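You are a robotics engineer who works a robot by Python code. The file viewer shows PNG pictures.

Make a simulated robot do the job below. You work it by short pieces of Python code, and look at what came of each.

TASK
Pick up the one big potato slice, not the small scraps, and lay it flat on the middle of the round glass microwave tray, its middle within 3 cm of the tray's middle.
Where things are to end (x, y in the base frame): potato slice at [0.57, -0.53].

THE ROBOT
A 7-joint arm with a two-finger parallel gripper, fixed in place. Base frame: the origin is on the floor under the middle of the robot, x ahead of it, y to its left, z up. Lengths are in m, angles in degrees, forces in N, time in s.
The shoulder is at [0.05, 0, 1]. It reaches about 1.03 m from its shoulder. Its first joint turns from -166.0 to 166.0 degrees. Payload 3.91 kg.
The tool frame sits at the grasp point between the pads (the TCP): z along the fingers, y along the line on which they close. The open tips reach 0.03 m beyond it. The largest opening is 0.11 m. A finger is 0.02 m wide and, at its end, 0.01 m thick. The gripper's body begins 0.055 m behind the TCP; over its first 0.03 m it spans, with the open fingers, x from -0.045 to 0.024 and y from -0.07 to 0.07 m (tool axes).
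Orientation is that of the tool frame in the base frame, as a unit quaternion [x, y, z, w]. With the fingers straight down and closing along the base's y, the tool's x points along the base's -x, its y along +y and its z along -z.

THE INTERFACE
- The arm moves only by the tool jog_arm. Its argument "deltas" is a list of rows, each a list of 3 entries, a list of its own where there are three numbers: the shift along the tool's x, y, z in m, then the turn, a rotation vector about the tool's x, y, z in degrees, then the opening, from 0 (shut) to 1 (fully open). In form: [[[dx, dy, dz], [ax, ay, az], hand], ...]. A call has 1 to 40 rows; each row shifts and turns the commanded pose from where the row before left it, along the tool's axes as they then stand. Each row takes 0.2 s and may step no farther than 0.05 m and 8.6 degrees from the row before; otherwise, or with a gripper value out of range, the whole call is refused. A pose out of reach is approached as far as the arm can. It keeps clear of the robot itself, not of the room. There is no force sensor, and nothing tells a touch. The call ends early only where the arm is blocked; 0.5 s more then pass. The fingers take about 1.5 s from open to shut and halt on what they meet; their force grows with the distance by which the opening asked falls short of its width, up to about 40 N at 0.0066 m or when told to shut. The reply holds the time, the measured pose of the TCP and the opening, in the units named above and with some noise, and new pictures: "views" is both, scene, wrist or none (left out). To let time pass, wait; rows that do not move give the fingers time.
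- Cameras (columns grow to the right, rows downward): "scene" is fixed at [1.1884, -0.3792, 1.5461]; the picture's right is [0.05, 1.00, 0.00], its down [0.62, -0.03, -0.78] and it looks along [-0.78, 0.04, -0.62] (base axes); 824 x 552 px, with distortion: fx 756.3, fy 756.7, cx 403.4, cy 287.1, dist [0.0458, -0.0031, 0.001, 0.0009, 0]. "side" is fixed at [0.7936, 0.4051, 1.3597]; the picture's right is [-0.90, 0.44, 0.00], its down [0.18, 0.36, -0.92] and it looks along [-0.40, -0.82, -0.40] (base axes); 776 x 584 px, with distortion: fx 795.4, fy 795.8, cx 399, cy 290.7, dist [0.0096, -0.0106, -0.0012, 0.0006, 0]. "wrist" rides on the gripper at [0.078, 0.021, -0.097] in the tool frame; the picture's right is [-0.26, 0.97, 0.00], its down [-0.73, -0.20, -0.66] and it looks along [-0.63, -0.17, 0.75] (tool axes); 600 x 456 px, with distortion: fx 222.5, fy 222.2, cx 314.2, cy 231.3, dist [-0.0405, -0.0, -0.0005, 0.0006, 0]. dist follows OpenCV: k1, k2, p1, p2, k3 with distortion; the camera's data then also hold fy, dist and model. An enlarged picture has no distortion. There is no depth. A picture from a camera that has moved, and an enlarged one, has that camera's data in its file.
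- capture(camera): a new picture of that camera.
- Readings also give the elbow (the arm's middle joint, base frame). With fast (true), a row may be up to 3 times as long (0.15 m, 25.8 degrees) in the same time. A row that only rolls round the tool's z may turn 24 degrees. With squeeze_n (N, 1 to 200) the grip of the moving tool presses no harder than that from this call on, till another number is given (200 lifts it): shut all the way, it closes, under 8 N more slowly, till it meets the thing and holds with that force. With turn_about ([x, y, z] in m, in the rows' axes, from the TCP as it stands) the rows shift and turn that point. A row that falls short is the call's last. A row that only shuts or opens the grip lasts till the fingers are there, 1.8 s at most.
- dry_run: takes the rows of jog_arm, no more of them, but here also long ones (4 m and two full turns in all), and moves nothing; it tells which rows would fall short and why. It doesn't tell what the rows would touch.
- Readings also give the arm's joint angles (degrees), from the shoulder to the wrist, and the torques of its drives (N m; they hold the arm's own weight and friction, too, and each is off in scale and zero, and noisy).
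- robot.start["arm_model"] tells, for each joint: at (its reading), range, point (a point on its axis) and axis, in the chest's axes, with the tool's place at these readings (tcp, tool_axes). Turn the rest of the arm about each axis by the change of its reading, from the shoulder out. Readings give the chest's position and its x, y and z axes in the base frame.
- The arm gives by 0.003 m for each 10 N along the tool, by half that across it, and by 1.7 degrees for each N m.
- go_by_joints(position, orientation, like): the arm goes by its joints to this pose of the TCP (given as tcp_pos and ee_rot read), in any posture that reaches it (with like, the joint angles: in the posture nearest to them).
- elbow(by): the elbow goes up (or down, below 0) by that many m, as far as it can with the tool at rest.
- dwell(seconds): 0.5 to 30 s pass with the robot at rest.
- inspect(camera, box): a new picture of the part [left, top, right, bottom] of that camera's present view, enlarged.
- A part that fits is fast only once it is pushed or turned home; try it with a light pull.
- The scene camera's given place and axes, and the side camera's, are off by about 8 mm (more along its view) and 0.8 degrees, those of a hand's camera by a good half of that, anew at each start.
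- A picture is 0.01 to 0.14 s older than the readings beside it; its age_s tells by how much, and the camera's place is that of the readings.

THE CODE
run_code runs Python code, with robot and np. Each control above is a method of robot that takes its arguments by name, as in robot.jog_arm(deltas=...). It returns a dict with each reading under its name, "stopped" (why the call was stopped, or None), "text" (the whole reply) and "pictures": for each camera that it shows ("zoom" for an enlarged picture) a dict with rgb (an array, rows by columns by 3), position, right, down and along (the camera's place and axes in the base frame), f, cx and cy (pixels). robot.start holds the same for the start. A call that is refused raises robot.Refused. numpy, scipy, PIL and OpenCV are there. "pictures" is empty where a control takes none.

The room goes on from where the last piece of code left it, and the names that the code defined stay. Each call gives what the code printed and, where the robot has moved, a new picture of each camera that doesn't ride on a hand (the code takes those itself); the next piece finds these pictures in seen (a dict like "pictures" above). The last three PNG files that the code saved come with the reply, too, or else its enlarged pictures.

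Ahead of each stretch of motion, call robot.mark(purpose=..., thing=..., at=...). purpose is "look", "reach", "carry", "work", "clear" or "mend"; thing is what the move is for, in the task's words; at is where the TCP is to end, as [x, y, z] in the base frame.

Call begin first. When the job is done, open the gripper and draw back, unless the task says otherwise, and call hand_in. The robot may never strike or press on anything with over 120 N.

Request:
begin()

```text
The code runs in /workdir/runs/start0.
t: 0.0
tcp_pos: [0.3314, -0.3936, 1.1266]
ee_rot: [0.001, 1.0, -0.002, 0.0]
finger_gap: 0.1101
joint angles: [53.1, 6.9, -1.5, 100.3, 0.1, 72.6, -54.6]
joint torques: [0.47, -16.48, -1.86, -9.67, -0.13, 0.02, -0.01]
elbow: [0.1045, -0.0726, 1.4132]
chest position: [0.0005, -0.0001, 1.0007]
chest axes: [[1.0, -0.0002, 0.0], [0.0002, 1.0, 0.0], [0.0, 0.0, 1.0]]
at 0 s; pictures: scene, side
```

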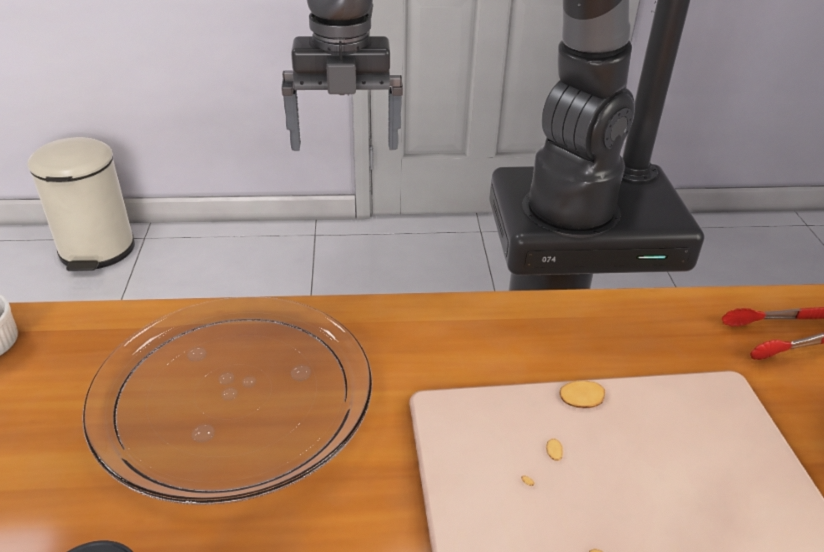

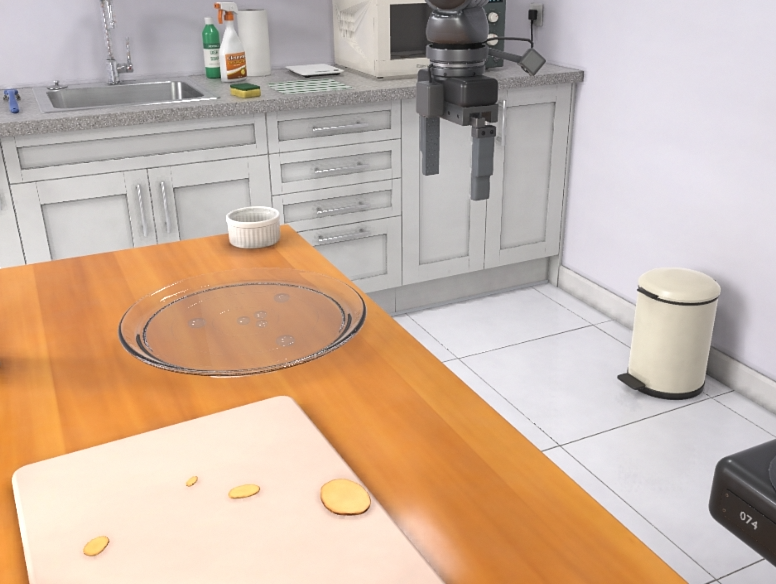

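```python
print(robot.start.keys())
print(robot.start['arm_model'])
for k,v in robot.start['pictures'].items():
    print(k,{a:b for a,b in v.items() if a!='rgb'})
from PIL import Image
z1=robot.inspect(camera='scene',box=[520,350,650,440])
z2=robot.inspect(camera='side',box=[285,450,405,540])
w=robot.capture(camera='wrist')
for n,z in (('a',z1),('b',z2),('c',w)):
    for k,v in z['pictures'].items():
        print(k,{a:b for a,b in v.items() if a!='rgb'},v['rgb'].shape)
        Image.fromarray(v['rgb']).save(n+'.png')
```

```text
dict_keys(['stopped', 'text', 't', 'tcp_pos', 'ee_rot', 'finger_gap', 'joint angles', 'joint torques', 'elbow', 'chest position', 'chest axes', 'pictures', 'arm_model'])
{'at': [53.09, 6.9, -1.47, 100.32, 0.11, 72.64, -54.58], 'range': [[-164.0, 164.0], [-84.0, 118.0], [-147.0, 147.0], [2.0, 147.0], [-164.0, 164.0], [-115.0, 115.0], [-172.0, 172.0]], 'point': [[0.05, 0.0, -0.1798], [0.05, 0.0, 0.0002], [0.0591, -0.0121, 0.1253], [0.103, -0.0724, 0.4124], [0.1808, -0.1815, 0.4124], [0.3312, -0.3933, 0.3319], [0.3313, -0.3935, 0.2619]], 'axis': [[0.0, 0.0, -1.0], [0.7996, 0.6005, 0.0], [0.0721, -0.0961, 0.9928], [0.8146, 0.58, -0.0031], [0.5532, -0.7787, -0.2959], [0.815, 0.5795, -0.0012], [0.0005, -0.0028, -1.0]], 'slides': [False, False, False, False, False, False, False], 'tcp': [0.3313, -0.3939, 0.1269], 'tool_axes': [[-1.0, 0.0001, -0.0005], [0.0001, 1.0, -0.0028], [0.0005, -0.0028, -1.0]]}
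scene {'position': array([ 1.1884, -0.3792,  1.5461]), 'right': array([0.0532, 0.9986, 0.    ]), 'down': array([ 0.62  , -0.033 , -0.7839]), 'along': array([-0.7828,  0.0417, -0.6208]), 'f': 756.3, 'cx': 403.4, 'cy': 287.1, 'fy': 756.7, 'dist': array([ 0.0458, -0.0031,  0.001 ,  0.0009,  0.    ]), 'model': 'radial', 'age_s': 0.106}
wrist {'position': array([ 0.2536, -0.3717,  1.2249]), 'right': array([ 0.2589,  0.9659, -0.0022]), 'down': array([ 0.7292, -0.1939,  0.6563]), 'along': array([ 0.6335, -0.1715, -0.7546]), 'f': 222.5, 'cx': 314.2, 'cy': 231.3, 'fy': 222.2, 'dist': array([-0.0405, -0.    , -0.0005,  0.0006,  0.    ]), 'model': 'radial', 'age_s': 0.13}
side {'position': array([0.7936, 0.4051, 1.3597]), 'right': array([-0.8975,  0.441 ,  0.    ]), 'down': array([ 0.1779,  0.362 , -0.9151]), 'along': array([-0.4036, -0.8213, -0.4033]), 'f': 795.4, 'cx': 399.0, 'cy': 290.7, 'fy': 795.8, 'dist': array([ 0.0096, -0.0106, -0.0012,  0.0006,  0.    ]), 'model': 'radial', 'age_s': 0.132}
zoom {'position': array([ 1.1884, -0.3792,  1.5461]), 'right': array([0.0532, 0.9986, 0.    ]), 'down': array([ 0.62  , -0.033 , -0.7839]), 'along': array([-0.7828,  0.0417, -0.6208]), 'f': 4626.7, 'cx': -693.2, 'cy': -381.9, 'age_s': 0.106} (549, 824, 3)
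zoom {'position': array([0.7936, 0.4051, 1.3597]), 'right': array([-0.8975,  0.441 ,  0.    ]), 'down': array([ 0.1779,  0.362 , -0.9151]), 'along': array([-0.4036, -0.8213, -0.4033]), 'f': 5142.8, 'cx': 737.4, 'cy': -1029.3, 'age_s': 0.132} (584, 776, 3)
wrist {'position': array([ 0.2536, -0.3717,  1.2249]), 'right': array([ 0.2589,  0.9659, -0.0022]), 'down': array([ 0.7292, -0.1939,  0.6563]), 'along': array([ 0.6335, -0.1715, -0.7546]), 'f': 222.5, 'cx': 314.2, 'cy': 231.3, 'fy': 222.2, 'dist': array([-0.0405, -0.    , -0.0005,  0.0006,  0.    ]), 'model': 'radial', 'age_s': 0.13} (456, 600, 3)
at 0 s; pictures: a.png, b.png, c.png
```

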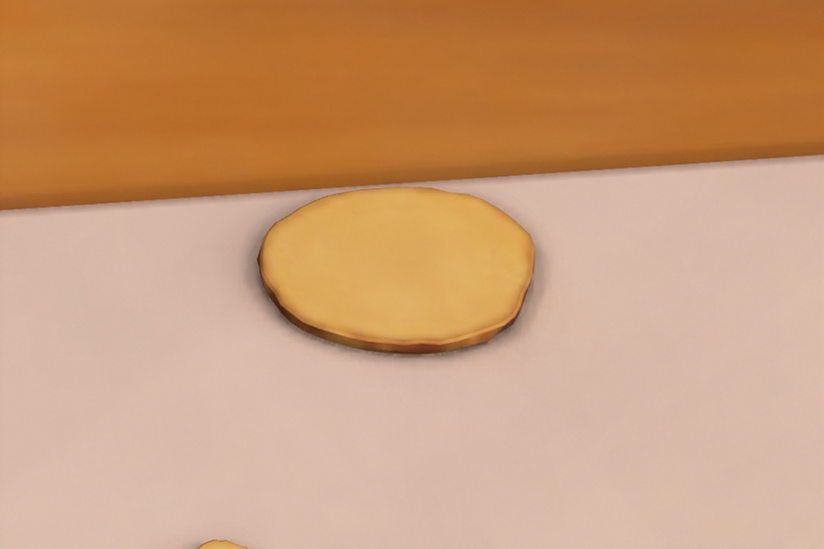

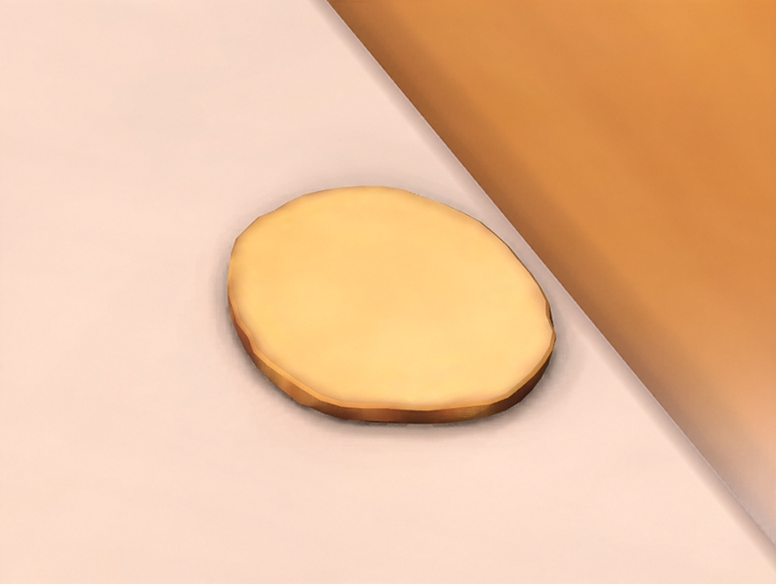

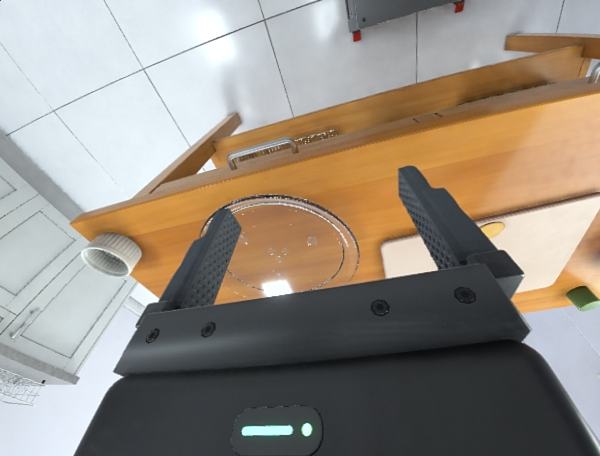

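```python
import cv2
from scipy.spatial.transform import Rotation as Rot
Z={}
def zoom(name,cam,box):
    z=robot.inspect(camera=cam,box=box)['pictures']['zoom']
    Z[name]=z; Image.fromarray(z['rgb']).save(name+'.png'); return z
Z['a']=z1['pictures']['zoom'];Z['b']=z2['pictures']['zoom'];Z['w0']=w['pictures']['wrist']
Z['scene0']=robot.start['pictures']['scene'];Z['side0']=robot.start['pictures']['side']
def ray(c,u,v):
    if 'dist' in c:
        K=np.array([[c['f'],0,c['cx']],[0,c.get('fy',c['f']),c['cy']],[0,0,1]])
        x,y=cv2.undistortPoints(np.array([[[u,v]]],float),K,np.array(c['dist']))[0,0]
    else: x,y=(u-c['cx'])/c['f'],(v-c['cy'])/c['f']
    d=c['along']+x*c['right']+y*c['down']; return np.array(c['position']),d/np.linalg.norm(d)
def proj(c,p):
    q=np.array(p)-c['position']; x,y=q@c['right']/(q@c['along']),q@c['down']/(q@c['along'])
    if 'dist' in c:
        k1,k2,p1,p2,k3=c['dist'];r=x*x+y*y;s=1+k1*r+k2*r*r+k3*r**3
        x,y=x*s+2*p1*x*y+p2*(r+2*x*x),y*s+p1*(r+2*y*y)+2*p2*x*y
    return np.array([c['cx']+c['f']*x,c['cy']+c.get('fy',c['f'])*y])
def tri(*rs):
    A=sum(np.eye(3)-np.outer(d,d) for o,d in rs);b=sum((np.eye(3)-np.outer(d,d))@o for o,d in rs)
    p=np.linalg.solve(A,b);return p,[np.linalg.norm(np.cross(p-o,d)) for o,d in rs]
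def onz(r,z):
    o,d=r;return o+d*(z-o[2])/d[2]
print('slice',tri(ray(Z['a'],397,264),ray(Z['b'],391,297)))
for a,b in (((554.5,449),(244,491)),((528,480.5),(191.5,481)),((229,393),(243.5,320))):
    print(tri(ray(Z['scene0'],*a),ray(Z['side0'],*b)))
zoom('f1','scene',[270,60,420,160]);zoom('f2','side',[390,90,550,210]);
```

```text
slice (array([ 0.58144979, -0.13819379,  0.90002803]), [np.float64(0.001532376610154435), np.float64(0.001532376610154514)])
(array([ 0.66082971, -0.18762098,  0.89863506]), [np.float64(0.0010461407267978182), np.float64(0.0010461407267979288)])
(array([ 0.70042737, -0.22381811,  0.89847098]), [np.float64(0.000957377620895717), np.float64(0.000957377620895751)])
(array([ 0.55606303, -0.55100701,  0.89317516]), [np.float64(0.0009778990751069584), np.float64(0.000977899075106915)])
at 0 s; pictures: f1.png, f2.png
```

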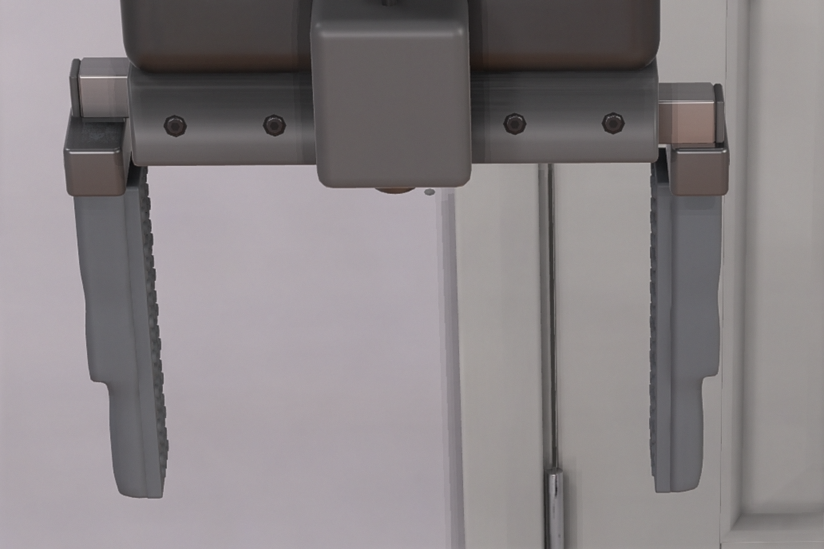

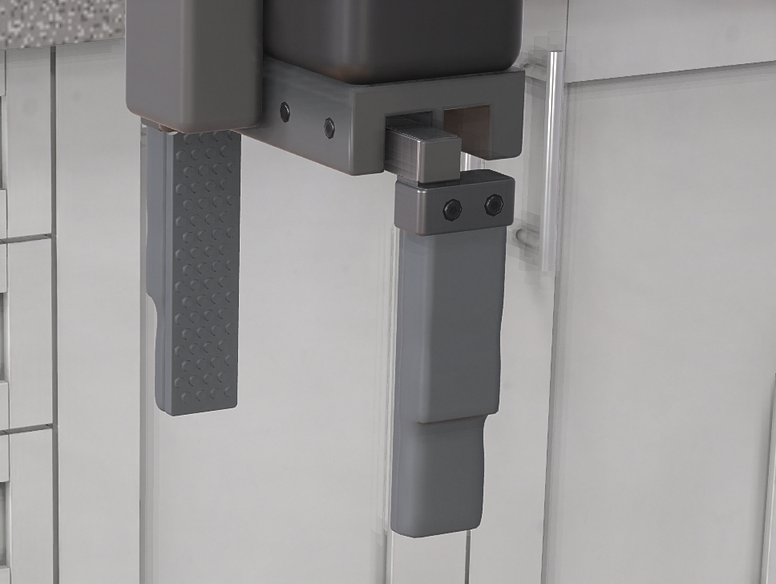

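```python
def pose(r): return np.array(r['tcp_pos']),Rot.from_quat(r['ee_rot'])
p0,R0=pose(robot.start)
for sx in(-1,1):
  for sy in(-1,1):
    P=p0+R0.apply([sx*.01,sy*.055,.03]); print(sx,sy,P.round(4),proj(Z['f1'],P).round(),proj(Z['f2'],P).round())
print(tri(ray(Z['f1'],162,497),ray(Z['f2'],173,415)))
print(tri(ray(Z['f1'],655,492),ray(Z['f2'],391,530)))
zoom('t1','scene',[70,280,390,510]);zoom('t2','side',[105,230,385,410]);zoom('t3','scene',[170,330,330,450]);
```

```text
-1 -1 [ 0.3413 -0.4487  1.0968] [225. 490.] [158. 392.]
-1 1 [ 0.3415 -0.3387  1.0964] [712. 479.] [377. 507.]
1 -1 [ 0.3213 -0.4487  1.0968] [229. 448.] [227. 383.]
1 1 [ 0.3215 -0.3387  1.0964] [708. 438.] [451. 496.]
(array([ 0.32786751, -0.46442196,  1.08667701]), [np.float64(0.001444528943106765), np.float64(0.0014445289431065976)])
(array([ 0.32942241, -0.35133052,  1.08634788]), [np.float64(0.0007599509647509099), np.float64(0.0007599509647508444)])
at 0 s; pictures: t1.png, t2.png, t3.png
```

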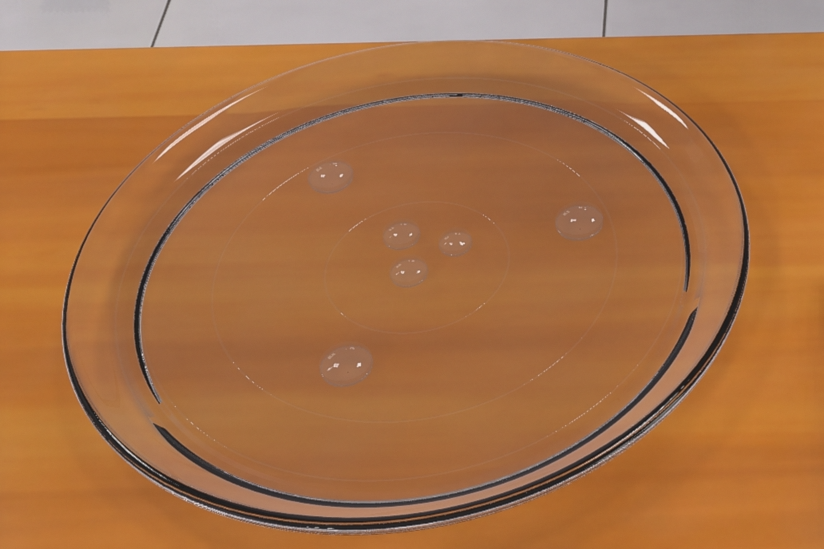

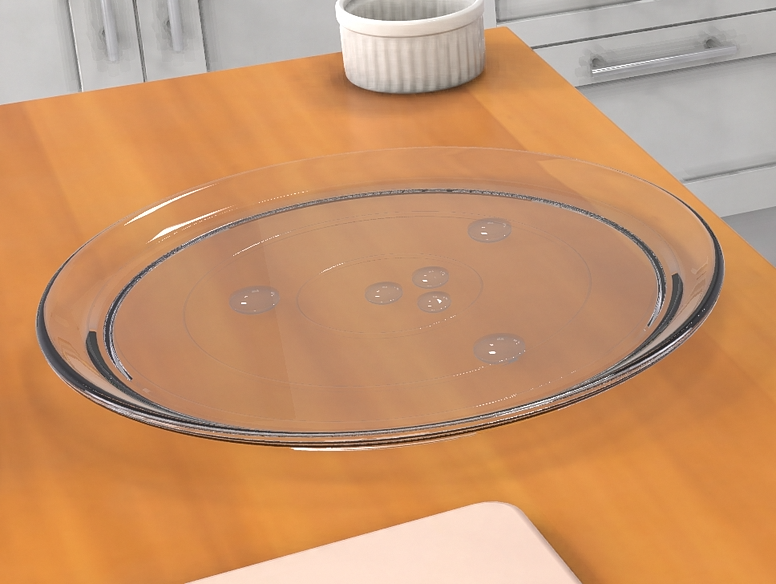

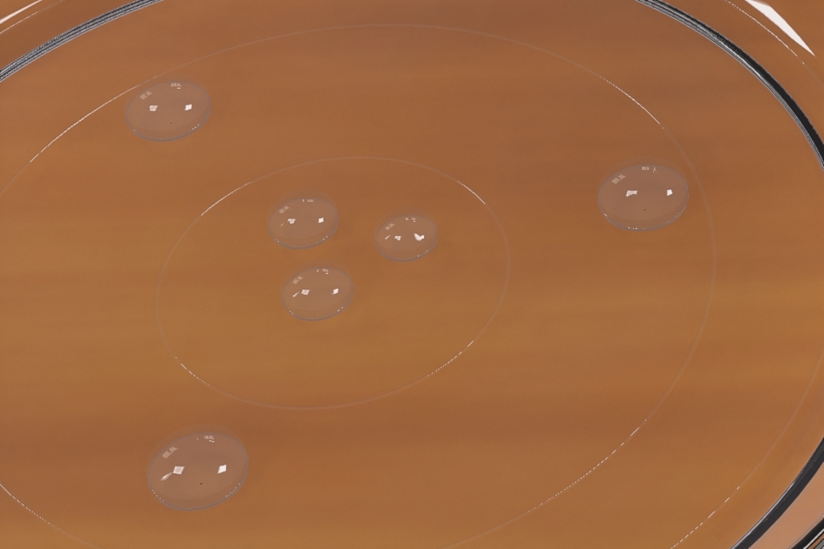

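```python
oa=[(259,256),(266,233),(283,215),(320,197),(360,189),(400,187),(440,190),(480,199),(505,213),(533,237),(534,262),(527,290),(518,313),(495,328),(460,338),(420,342),(380,341),(335,334),(300,320),(280,303),(263,280)]
ob=[(228,285),(229,265),(235,240),(258,217),(300,196),(335,187),(370,186),(410,191),(450,206),(485,224),(520,257),(547,297),(555,337),(548,358),(530,380),(510,396),(470,406),(420,411),(370,409),(325,402),(290,383),(255,350),(238,320)]
for c,o in((Z['a'],oa),(Z['b'],ob)):
    P=np.array([onz(ray(c,*q),0.900) for q in o])[:,:2]
    e=cv2.fitEllipse((P*1000).astype(np.float32));print(e)
    for ang in range(0,180,15):
        d=np.array([np.cos(np.radians(ang)),np.sin(np.radians(ang))]);s=P@d;print(ang,round((s.max()-s.min())*1000,1),end='; ')
    print()
# thickness
for c,t,b in((Z['a'],(420,342),(420,353)),(Z['b'],(420,411),(420,424))):
    P=onz(ray(c,*t),.9); print(proj(c,P-[0,0,.004])-proj(c,P))
print('board edge',onz(ray(Z['a'],0,211),.896),onz(ray(Z['a'],823,155),.896),onz(ray(Z['b'],327,0),.896),onz(ray(Z['b'],775,545),.896))
zoom('s1','side',[310,470,380,525]);zoom('s2','scene',[550,372,616,416]);zoom('s3','scene',[390,370,510,460])
```

```text
((583.2267456054688, -137.74635314941406), (40.97430419921875, 54.620819091796875), 7.412560939788818)
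0 40.3; 15 41.3; 30 43.8; 45 47.0; 60 48.9; 75 51.6; 90 54.3; 105 54.6; 120 52.7; 135 50.6; 150 47.0; 165 42.6; 
((580.3118286132812, -139.6823272705078), (41.49979019165039, 54.32618713378906), 10.197701454162598)
0 41.0; 15 41.7; 30 43.7; 45 46.6; 60 48.5; 75 51.3; 90 53.4; 105 54.1; 120 53.2; 135 51.2; 150 47.5; 165 43.5; 
[-3.17252048 14.58537397]
[ 0.73250222 23.62052974]
board edge [ 0.56162413 -0.21056957  0.896     ] [ 0.55505828 -0.04571515  0.896     ] [ 0.55926149 -0.2148307   0.896     ] [ 0.5522582  -0.07477074  0.896     ]
at 0 s; pictures: s1.png, s2.png, s3.png
```

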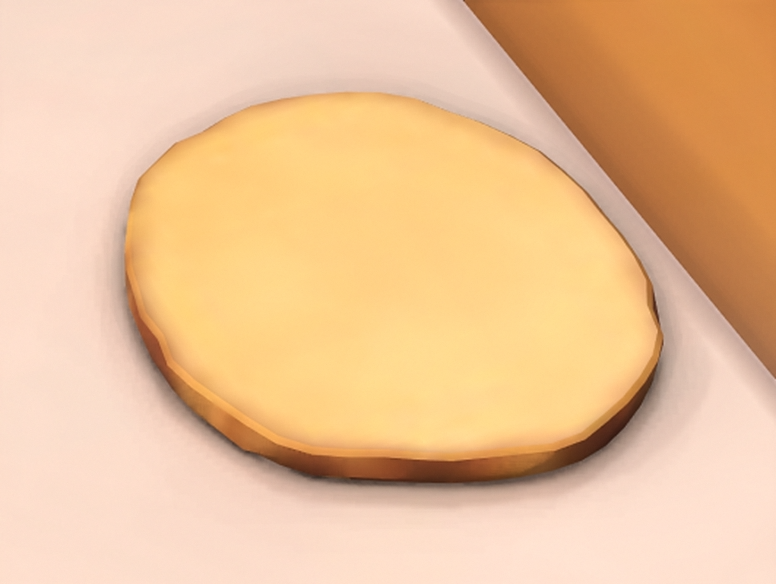

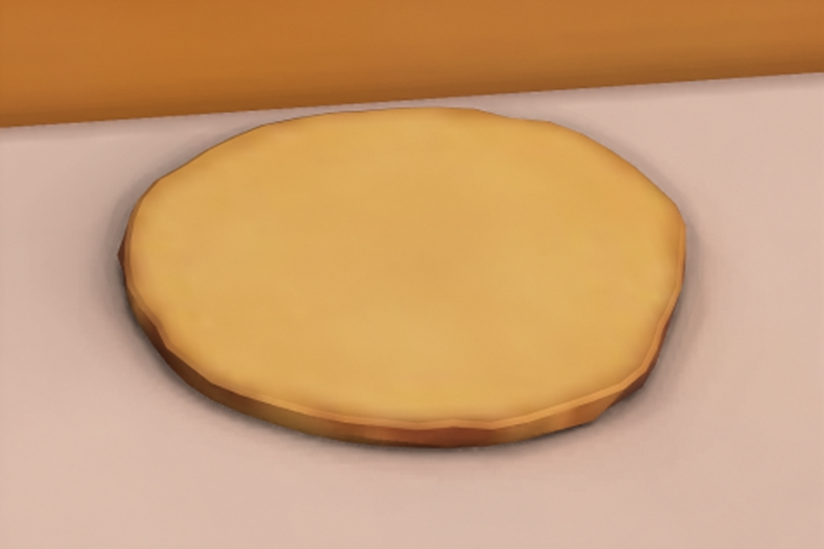

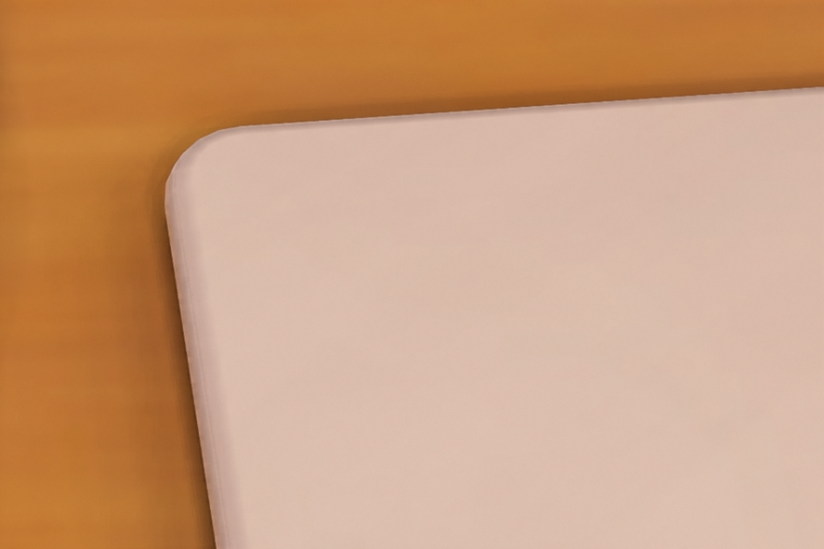

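```python
for a,b in (((330,177),(489,230)),((579,222),(500,349)),((346,365),(254,299)),((401,235),(430,277)),((455,244),(434,302)),((408,272),(384,293))):
    p,e=tri(ray(Z['t1'],*a),ray(Z['t2'],*b));print(p.round(4),np.round(e,4))
zoom('t4','side',[180,280,310,360]);zoom('t5','scene',[195,355,275,415]);zoom('t6','side',[215,295,285,345])
```

```text
[ 0.4862 -0.6001  0.8923] [0.0012 0.0012]
[ 0.5252 -0.4689  0.8924] [0.0003 0.0003]
[ 0.6142 -0.5725  0.892 ] [0.0007 0.0007]
[ 0.5309 -0.5576  0.8928] [0.0009 0.0009]
[ 0.5376 -0.5301  0.8923] [0.0005 0.0005]
[ 0.556  -0.5511  0.8922] [0.0008 0.0008]
at 0 s; pictures: t4.png, t5.png, t6.png
```

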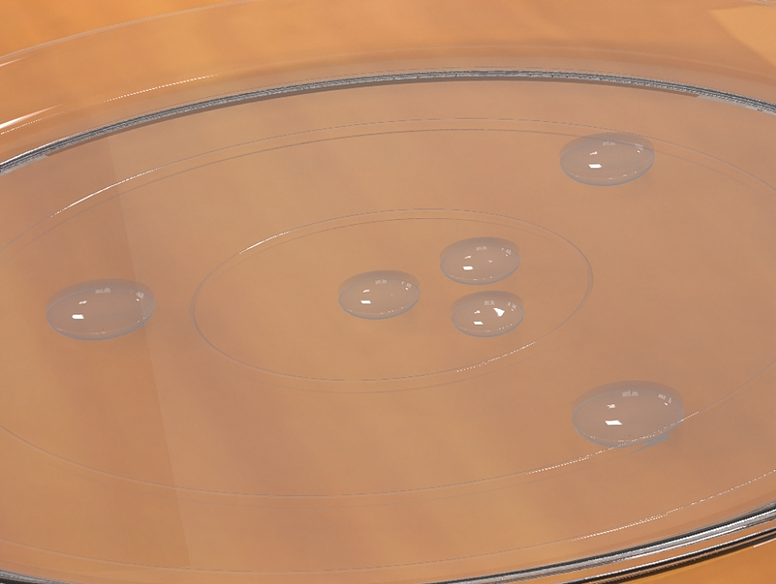

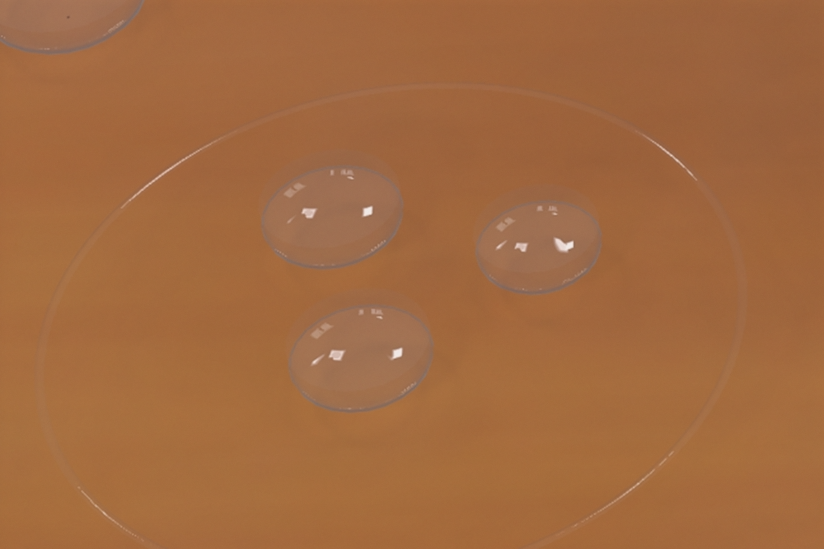

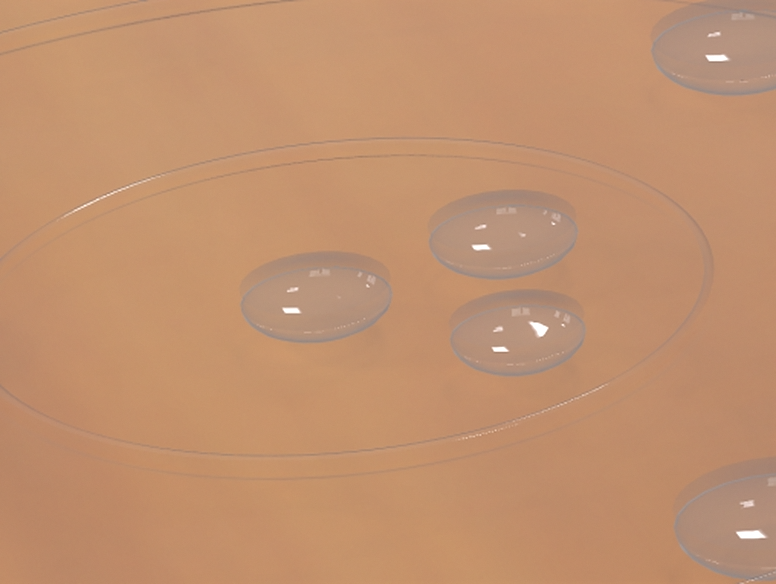

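```python
from scipy.optimize import least_squares
def fitc(obs,z0=.89):
    def f(x):
        return np.concatenate([[np.linalg.norm(onz(ray(Z[n],*q),x[2])[:2]-x[:2])-x[3] for q in o] for n,o in obs])
    r=least_squares(f,[.55,-.54,z0,.05]);return r.x.round(4),round(np.abs(r.fun).max(),4)
print('ring1',fitc([('t3',[(157,305),(202,214),(245,185),(360,157),(460,181),(485,203),(509,265),(472,343),(432,374),(310,409),(182,365)]),
 ('t4',[(192,310),(240,252),(290,232),(420,209),(540,228),(593,277),(535,347),(457,371),(340,380),(230,355)])]))
print('ring2',fitc([('t3',[(30,162),(110,102),(390,25),(610,80),(660,123),(715,260),(638,428),(530,507),(3,487)]),
 ('t4',[(52,216),(130,180),(215,155),(470,119),(700,411),(530,472),(330,496),(100,470)])]))
print('rim',fitc([('t1',[(62,330),(78,255),(130,180),(260,85),(460,40),(600,65),(700,130),(749,245),(715,350),(600,465),(340,534),(200,505),(90,420)]),
 ('t2',[(36,320),(60,265),(150,205),(300,162),(450,147),(600,165),(690,205),(724,265),(690,335),(560,410),(330,447),(150,425),(70,383)])]))
print('floor edge',fitc([('t1',[(137,320),(160,245),(240,160),(350,108),(460,95),(580,118),(660,180),(688,260),(150,385)]),
 ('t2',[(108,335),(130,285),(210,235),(320,200),(420,191),(540,202),(630,240),(662,290)])]))
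print('table corner',tri(ray(Z['side0'],287,225),ray(Z['w0'],71,222)))
```

```text
ring1 (array([ 0.5529, -0.5467,  0.8937,  0.0446]), np.float64(0.0021))
ring2 (array([ 0.5517, -0.5469,  0.8934,  0.0971]), np.float64(0.0032))
rim (array([ 0.5527, -0.5473,  0.902 ,  0.1636]), np.float64(0.0035))
floor edge (array([ 0.5529, -0.5477,  0.8893,  0.1329]), np.float64(0.004))
table corner (array([ 0.37760297, -0.9046077 ,  0.89471703]), [np.float64(0.005233463438035525), np.float64(0.005233463438035293)])
at 0 s; pictures: none, as the robot has not moved
```

```python
def Rdown(yaw): # yaw: direction of tool y in the base plane, degrees
    a=np.radians(yaw);y=np.array([np.cos(a),np.sin(a),0]);z=np.array([0,0,-1.]);return Rot.from_matrix(np.c_[np.cross(y,z),y,z])
cmd={'p':p0.copy(),'R':R0,'g':1.0}
def rows_for(poses):
    p,R=cmd['p'].copy(),cmd['R'];rows=[]
    for q,S,g in poses:
        rows.append([R.inv().apply(np.array(q)-p).tolist(),np.degrees((R.inv()*S).as_rotvec()).tolist(),float(g)]);p,R=np.array(q),S
    return rows
def ease(n):
    t=np.arange(1,n+1)/n;return t*t*(3-2*t)
def bez(P,s):
    P=[np.array(p,float) for p in P]
    while len(P)>1:P=[a+(b-a)*s for a,b in zip(P,P[1:])]
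    return P[0]
def path(ctrl,R1,g1,n):
    Ra=cmd['R'];rv=(Ra.inv()*R1).as_rotvec()
    return [(bez([cmd['p']]+list(ctrl),s),Ra*Rot.from_rotvec(rv*s),cmd['g']+(g1-cmd['g'])*s) for s in ease(n)]
def go(poses,**k):
    r=robot.jog_arm(deltas=rows_for(poses),**k)
    cmd.update(p=np.array(poses[-1][0]),R=poses[-1][1],g=poses[-1][2])
    print(r['text']);p,R=pose(r);print('err mm',((p-cmd['p'])*1000).round(1),np.degrees((R*cmd['R'].inv()).as_rotvec()).round(2));return r
H=np.array([0.594,-0.124,0.972])
ps=path([[0.594,-0.124,1.06],H],Rdown(8),0.56,18)
rw=rows_for(ps);print(max(np.linalg.norm(r[0]) for r in rw),max(np.linalg.norm(r[1]) for r in rw))
d=robot.dry_run(deltas=rw);print(d['text'])
```

```text
0.042482022266810054 6.795724548257831
every row is in reach
at 0 s; pictures: scene, side
```

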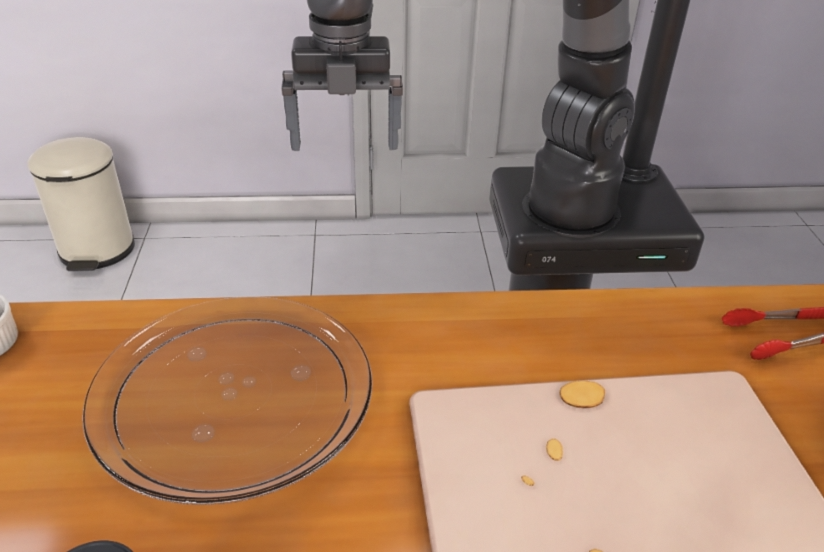

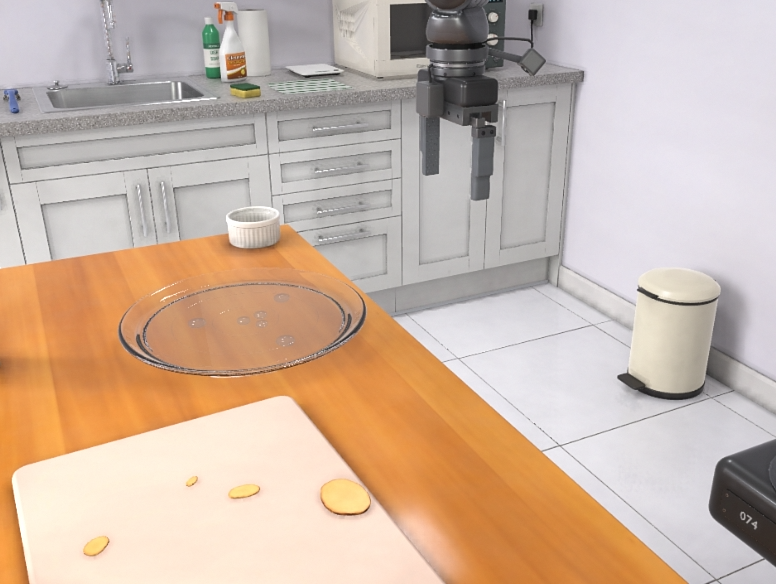

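```python
robot.mark(purpose='reach',thing='big potato slice',at=H.tolist())
r1=go(ps)
zoom('h1','scene',[520,320,650,420]);zoom('h2','side',[270,400,420,530]);zoom('h3','wrist',[200,90,420,260])
```

```text
t: 4.0
tcp_pos: [0.5941, -0.1244, 0.9729]
ee_rot: [0.655, 0.756, 0.001, 0.004]
finger_gap: 0.0622
joint angles: [14.6, 23.6, 2.2, 100.6, -1.2, 55.6, 69.9]
joint torques: [1.28, -22.96, -1.73, -9.07, 0.05, -0.12, -0.04]
elbow: [0.2495, -0.053, 1.367]
joints allow a turn about the tool's z of: [150.0, -290.0]
chest position: [0.0005, -0.0001, 1.0007]
chest axes: [[1.0, -0.0002, 0.0], [0.0002, 1.0, 0.0], [0.0, 0.0, 1.0]]
err mm [ 0.1 -0.4  0.9] [-0.21 -0.42  0.19]
at 4 s; pictures: scene, side, h1.png, h2.png, h3.png
```

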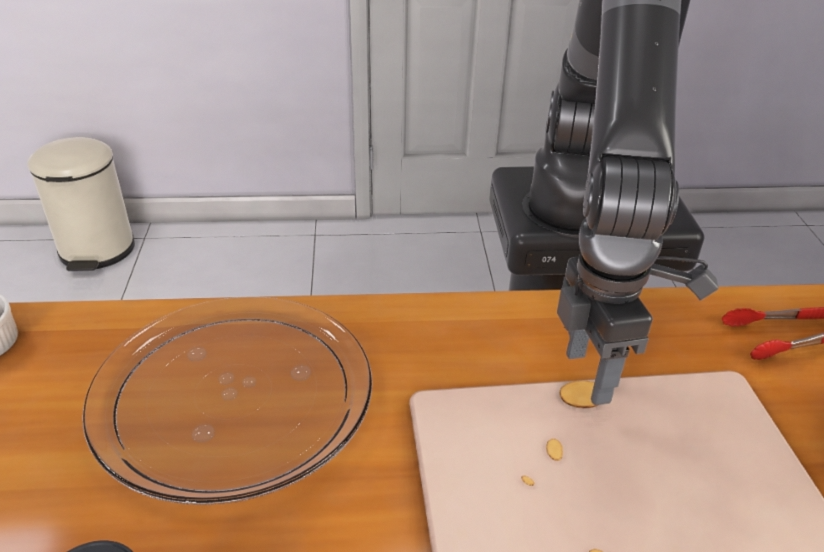

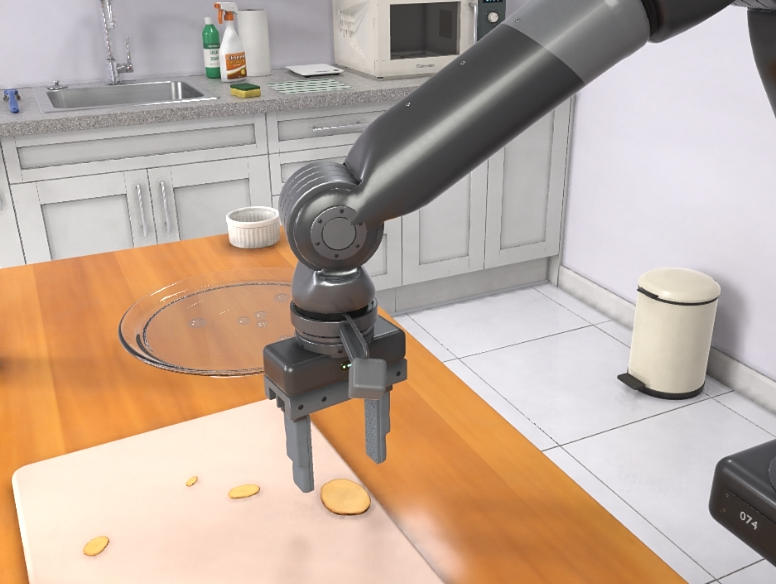

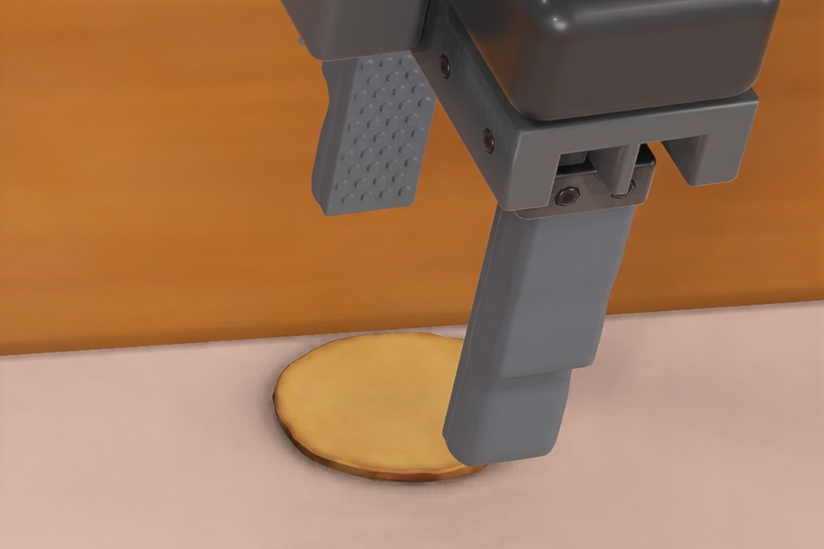

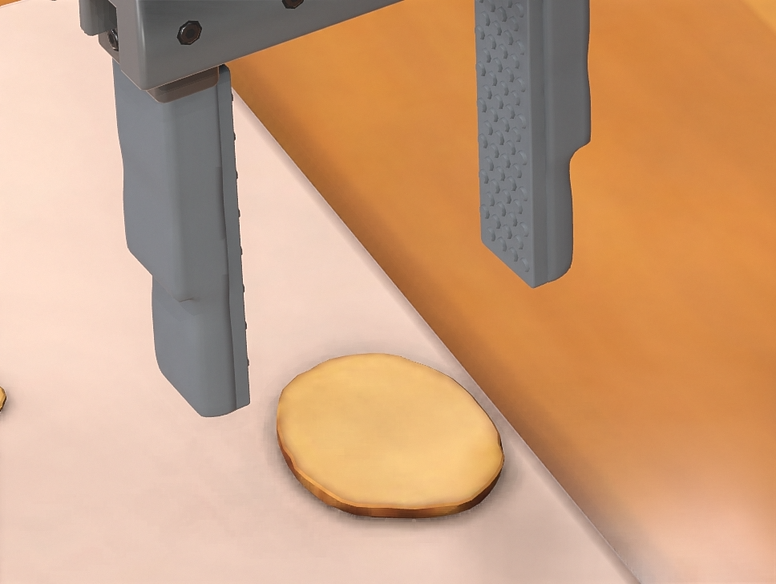

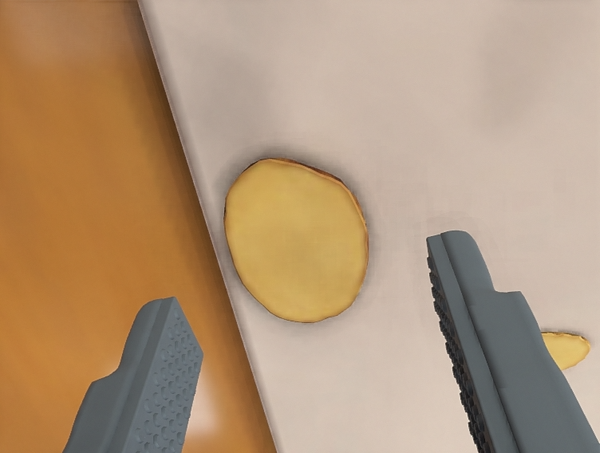

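```python
p1,R1=pose(r1);g=r1['finger_gap']/2
for sx in(-1,1):
  for sy in(-1,1):
    P=p1+R1.apply([sx*.01,sy*g,.03]); print(sx,sy,P.round(4),[proj(Z[n],P).round() for n in('h1','h2','h3')])
print(tri(ray(Z['h1'],328,216),ray(Z['h2'],482,241)))
print(tri(ray(Z['h1'],413,205),ray(Z['h2'],533,288)))
print({a:b for a,b in Z['h3'].items() if a!='rgb'})
zoom('h4','scene',[555,330,625,410]);zoom('h5','side',[285,440,395,500]);
Z['w1']=robot.capture(camera='wrist')['pictures']['wrist'];Image.fromarray(Z['w1']['rgb']).resize((1200,912),Image.LANCZOS).save('w1.png')
```

```text
-1 -1 [ 0.565  -0.1388  0.9427] [array([404., 195.]), array([455., 236.]), array([215., 343.])]
-1 1 [ 0.6265 -0.13    0.9432] [array([523., 406.]), array([175., 344.]), array([440., 294.])]
1 -1 [ 0.5621 -0.119   0.9426] [array([494., 182.]), array([510., 287.]), array([187., 283.])]
1 1 [ 0.6237 -0.1102  0.9431] [array([618., 392.]), array([226., 399.]), array([430., 224.])]
(array([ 0.55470717, -0.15116062,  0.92926149]), [np.float64(0.001301951967515116), np.float64(0.0013019519675148707)])
(array([ 0.55207983, -0.1321898 ,  0.92915492]), [np.float64(0.0013992083821847785), np.float64(0.001399208382184622)])
{'position': array([ 0.6027, -0.0447,  1.0699]), 'right': array([ 0.9928, -0.12  ,  0.0051]), 'down': array([-0.0938, -0.7481,  0.657 ]), 'along': array([-0.0749, -0.6526, -0.7539]), 'f': 577.3, 'cx': 311.9, 'cy': 377.6, 'age_s': 0.112}
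at 4 s; pictures: h4.png, h5.png, w1.png
```

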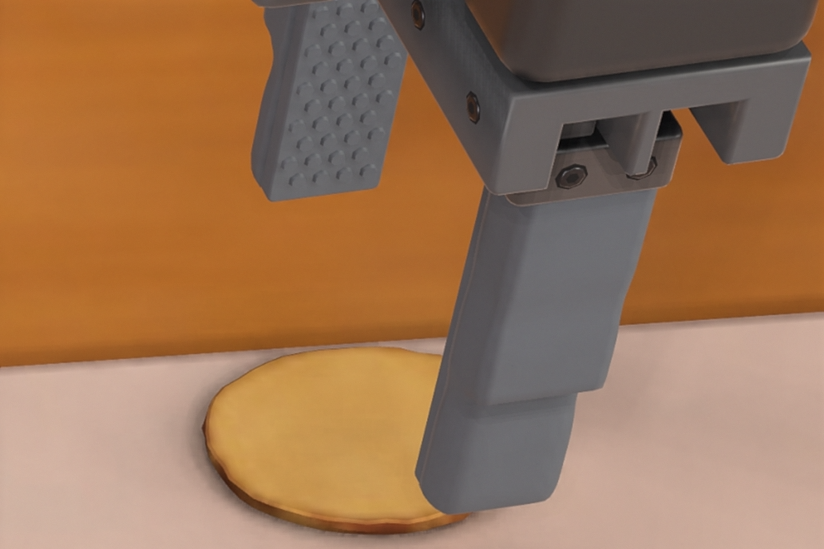

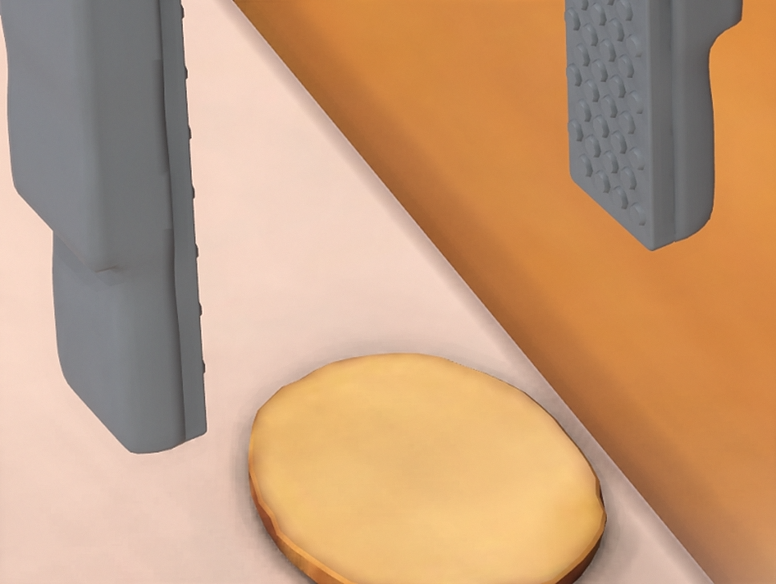

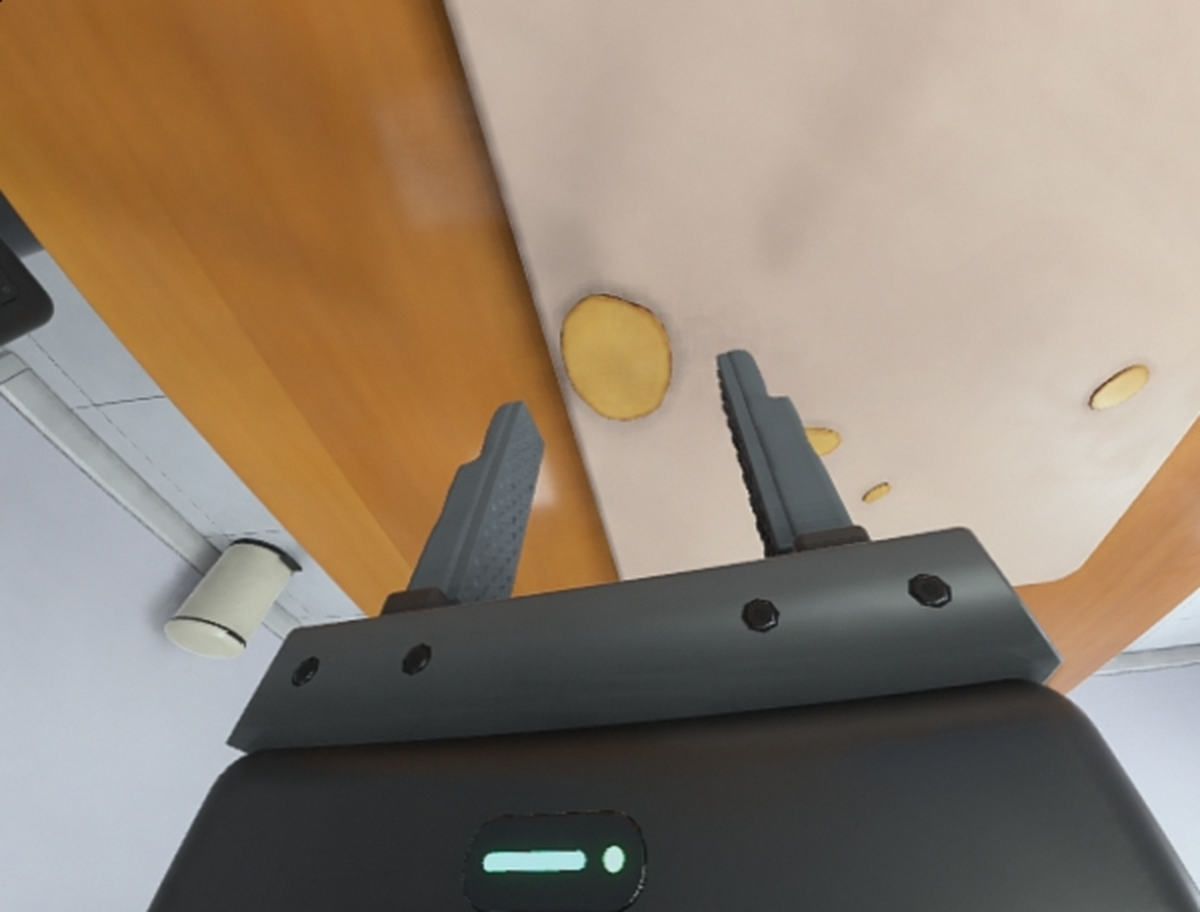

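```python
def adj(c,x,Rt=None):
    c=dict(c)
    t,rv=x[:3],x[3:]
    if Rt is not None: t,rv=Rt.apply(t),Rt.apply(rv)
    Q=Rot.from_rotvec(rv);c['position']=c['position']+t
    for k in('right','down','along'):c[k]=Q.apply(c[k])
    return c
camof={'f1':0,'h1':0,'h4':0,'a':0,'t1':0,'t3':0,'scene0':0,'f2':1,'h2':1,'h5':1,'b':1,'t2':1,'t4':1,'side0':1,'h3':2,'w1':2}
def C(n,x): i=camof[n];return adj(Z[n],x[6*i:6*i+6],R1 if i==2 else None)
fo=[('f1',robot.start,-1,-1,(162,498)),('f1',robot.start,-1,1,(655,492)),('f2',robot.start,-1,-1,(173,416)),('f2',robot.start,1,-1,(237,407)),('f2',robot.start,-1,1,(391,530)),
('h4',r1,-1,-1,(271,202)),('h4',r1,1,-1,(378,188)),('h4',r1,-1,1,(415,477)),('h5',r1,-1,-1,(570,178)),('h5',r1,1,-1,(652,251)),('h5',r1,1,1,(207,432)),
('h3',r1,1,-1,(175,296)),('h3',r1,-1,-1,(203,355)),('h3',r1,1,1,(426,238))]
ow=[(270,159),(295,163),(320,172),(340,183),(355,202),(365,228),(368,250),(365,275),(356,298),(338,314),(310,322),(285,319),(262,305),(243,282),(230,252),(225,220),(228,195),(240,176),(255,164)]
def cen(c,o,z):
    P=np.array([onz(ray(c,*q),z) for q in o])[:,:2];Q=np.roll(P,-1,0);cr=P[:,0]*Q[:,1]-P[:,1]*Q[:,0]
    return ((P+Q)*cr[:,None]).sum(0)/(3*cr.sum()),np.sqrt(abs(cr.sum())/2/np.pi)
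pairs=[(('t1',(330,177)),('t2',(489,230))),(('t1',(579,222)),('t2',(500,349))),(('t1',(346,365)),('t2',(254,299))),
(('scene0',(554.5,449)),('side0',(244,491))),(('scene0',(528,480.5)),('side0',(191.5,481)),('w1',(438,246))),(('side0',(96,546)),('w1',(559.5,193.3)))]
def f(x):
    res=[]
    for i,(st,sr) in enumerate(((.008,.014),(.008,.014),(.004,.008))): res+=list(x[6*i:6*i+3]/st)+list(x[6*i+3:6*i+6]/sr)
    hw,e=x[18:20];res+=[(hw-.01)/.001,e/.001]
    for n,r,sx,sy,uv in fo:
        p,R=pose(r);P=p+R.apply([sx*hw,sy*(r['finger_gap']/2+e),.03]);c=C(n,x)
        res+=list((proj(c,P)-uv)/c['f']*np.linalg.norm(P-c['position'])/(.0003 if r is r1 else .0007))
    for n,o in(('a',oa),('b',ob),('h3',ow)):
        cc,rr=cen(C(n,x),o,x[22]);res+=list((cc-x[20:22])/.0004)+[(rr-x[23])/.0004]
    for pr in pairs:
        res+=list(np.array(tri(*[ray(C(n,x),*q) for n,q in pr])[1])/.0007)
    return np.array(res)
x0=np.r_[np.zeros(18),.01,0,.5915,-.1254,.9135,.0235]
s=least_squares(f,x0,x_scale=.001);X=s.x;cov=np.linalg.inv(s.jac.T@s.jac)
print(X.round(4),np.sqrt(np.diag(cov))[20:].round(5),s.fun.round(1))
for n,o in(('a',oa),('b',ob),('h3',ow)):
    P=np.array([onz(ray(C(n,X),*q),X[22]) for q in o])[:,:2];print(cv2.fitEllipse((P*1000).astype(np.float32)))
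    a=np.radians(8);u=np.array([np.cos(a),np.sin(a)]);v=np.array([-u[1],u[0]]);Q=P-X[20:22]
    print(np.c_[Q@u,Q@v][np.argsort(Q@u)][[0,1,2,-3,-2,-1]].round(4).tolist())
for pr in pairs: print(tri(*[ray(C(n,X),*q) for n,q in pr])[0].round(4))
```

```text
[-3.100e-03  7.100e-03  7.500e-03  1.270e-02 -5.700e-03 -1.000e-03
  4.800e-03  1.010e-02  6.600e-03 -5.100e-03 -3.900e-03  2.700e-03
  8.000e-04  2.300e-03  3.600e-03  1.900e-03  5.000e-04 -3.500e-03
  9.700e-03  7.000e-04  5.915e-01 -1.248e-01  9.150e-01  2.310e-02] [0.00033 0.00032 0.00037 0.00024] [-0.4  0.9  0.9  0.9 -0.4 -0.1  0.6  1.3  0.8 -0.4 -0.3  0.2  0.2  0.6
  0.9  0.2  0.1 -0.4 -0.3  0.7 -0.2  0.   0.   0.4 -0.3 -0.3  0.2 -0.3
  0.1 -0.1 -0.6  0.3  0.1  0.1  0.2 -0.9  0.3 -0.2  0.1  0.7 -0.3 -0.4
 -0.2  0.3  0.4 -0.7  0.2 -0.1 -0.3 -0.4  0.1 -0.3 -0.1  0.3  0.6  0.5
 -0.4  0.3  0.3  0.2  0.2  0.   0.   0.3  0.3  0.4  0.4  0.2  0.2  0.2]
((591.390869140625, -124.87320709228516), (40.213191986083984, 54.27594757080078), 8.415574073791504)
[[-0.0199, -0.0002], [-0.0193, -0.0086], [-0.019, 0.0076], [0.0187, 0.0114], [0.0195, -0.0037], [0.0199, 0.004]]
((591.370361328125, -124.7279052734375), (40.83131790161133, 53.89026641845703), 10.088573455810547)
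[[-0.0199, 0.0027], [-0.0197, -0.0063], [-0.0183, 0.0123], [0.0192, -0.0075], [0.0199, 0.0081], [0.0204, -0.0006]]
((591.7388916015625, -124.64723205566406), (40.183311462402344, 53.603946685791016), 10.523324966430664)
[[-0.0192, 0.0041], [-0.0189, -0.0065], [-0.0171, 0.0139], [0.0193, 0.0098], [0.0199, -0.0056], [0.0204, 0.0015]]
[ 0.5004 -0.5797  0.9079]
[ 0.5377 -0.4514  0.9075]
[ 0.6261 -0.5528  0.9082]
[ 0.6695 -0.1741  0.9134]
[ 0.7087 -0.2099  0.9133]
[ 0.7987 -0.1587  0.9131]
at 4 s; pictures: none, as the robot has not moved
```

```python
def meas(n=8):
    rs=[robot.capture(camera='wrist') for _ in range(n)]
    if 'tcp_pos' not in rs[0]: print(rs[0].keys()); 
    if 'tcp_pos' in rs[0]:
        P=np.array([r['tcp_pos'] for r in rs]);A=np.array([np.degrees((pose(r)[1]*cmd['R'].inv()).as_rotvec()) for r in rs])
        print('p',P.mean(0).round(5),P.std(0).round(5),'tilt',A.mean(0).round(2),A.std(0).round(2),'gap',np.mean([r['finger_gap'] for r in rs]).round(4),'tq',np.mean([r['joint torques'] for r in rs],0).round(2))
    return rs
rs=meas()
for n,t,b in(('s1',(440,456),(440,483)),('s2',(420,422),(420,447))):
    c=adj(Z[n],X[6:12] if n=='s1' else X[:6]);P=onz(ray(c,*t),.915);print(n,(b[1]-t[1])/(proj(c,P-[0,0,.001])-proj(c,P))[1])
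```

```text
dict_keys(['stopped', 'text', 'taken', 'pictures'])
s1 2.736896934497533
s2 3.325986652082857
at 4 s; pictures: none, as the robot has not moved
```

```python
print(np.array([r['pictures']['wrist']['position'] for r in rs]).std(0))
G=np.array([0.5915,-0.1246,0.9420])
robot.mark(purpose='reach',thing='big potato slice',at=G.tolist())
r2=go(path([G+[0,0,.012],G],Rdown(8.5),0.47,7))
zoom('g1','scene',[550,365,630,435]);zoom('g2','side',[295,460,395,535]);zoom('g3','wrist',[240,140,400,260])
```

```text
[0.00000000e+00 6.93889390e-18 2.22044605e-16]
t: 5.6
tcp_pos: [0.5901, -0.1255, 0.9421]
ee_rot: [0.653, 0.758, -0.002, 0.0]
finger_gap: 0.0521
joint angles: [16.0, 25.4, 3.9, 102.7, -2.4, 52.1, 70.4]
joint torques: [0.55, -23.8, -2.21, -8.23, -0.1, -0.03, -0.01]
elbow: [0.2583, -0.0586, 1.3634]
joints allow a turn about the tool's z of: [150.0, -290.0]
chest position: [0.0006, -0.0001, 1.0007]
chest axes: [[1.0, -0.0002, -0.0001], [0.0002, 1.0, 0.0], [0.0001, 0.0, 1.0]]
err mm [-1.4 -0.9  0.1] [-0.17  0.15  0.01]
at 6 s; pictures: scene, side, g1.png, g2.png, g3.png
```

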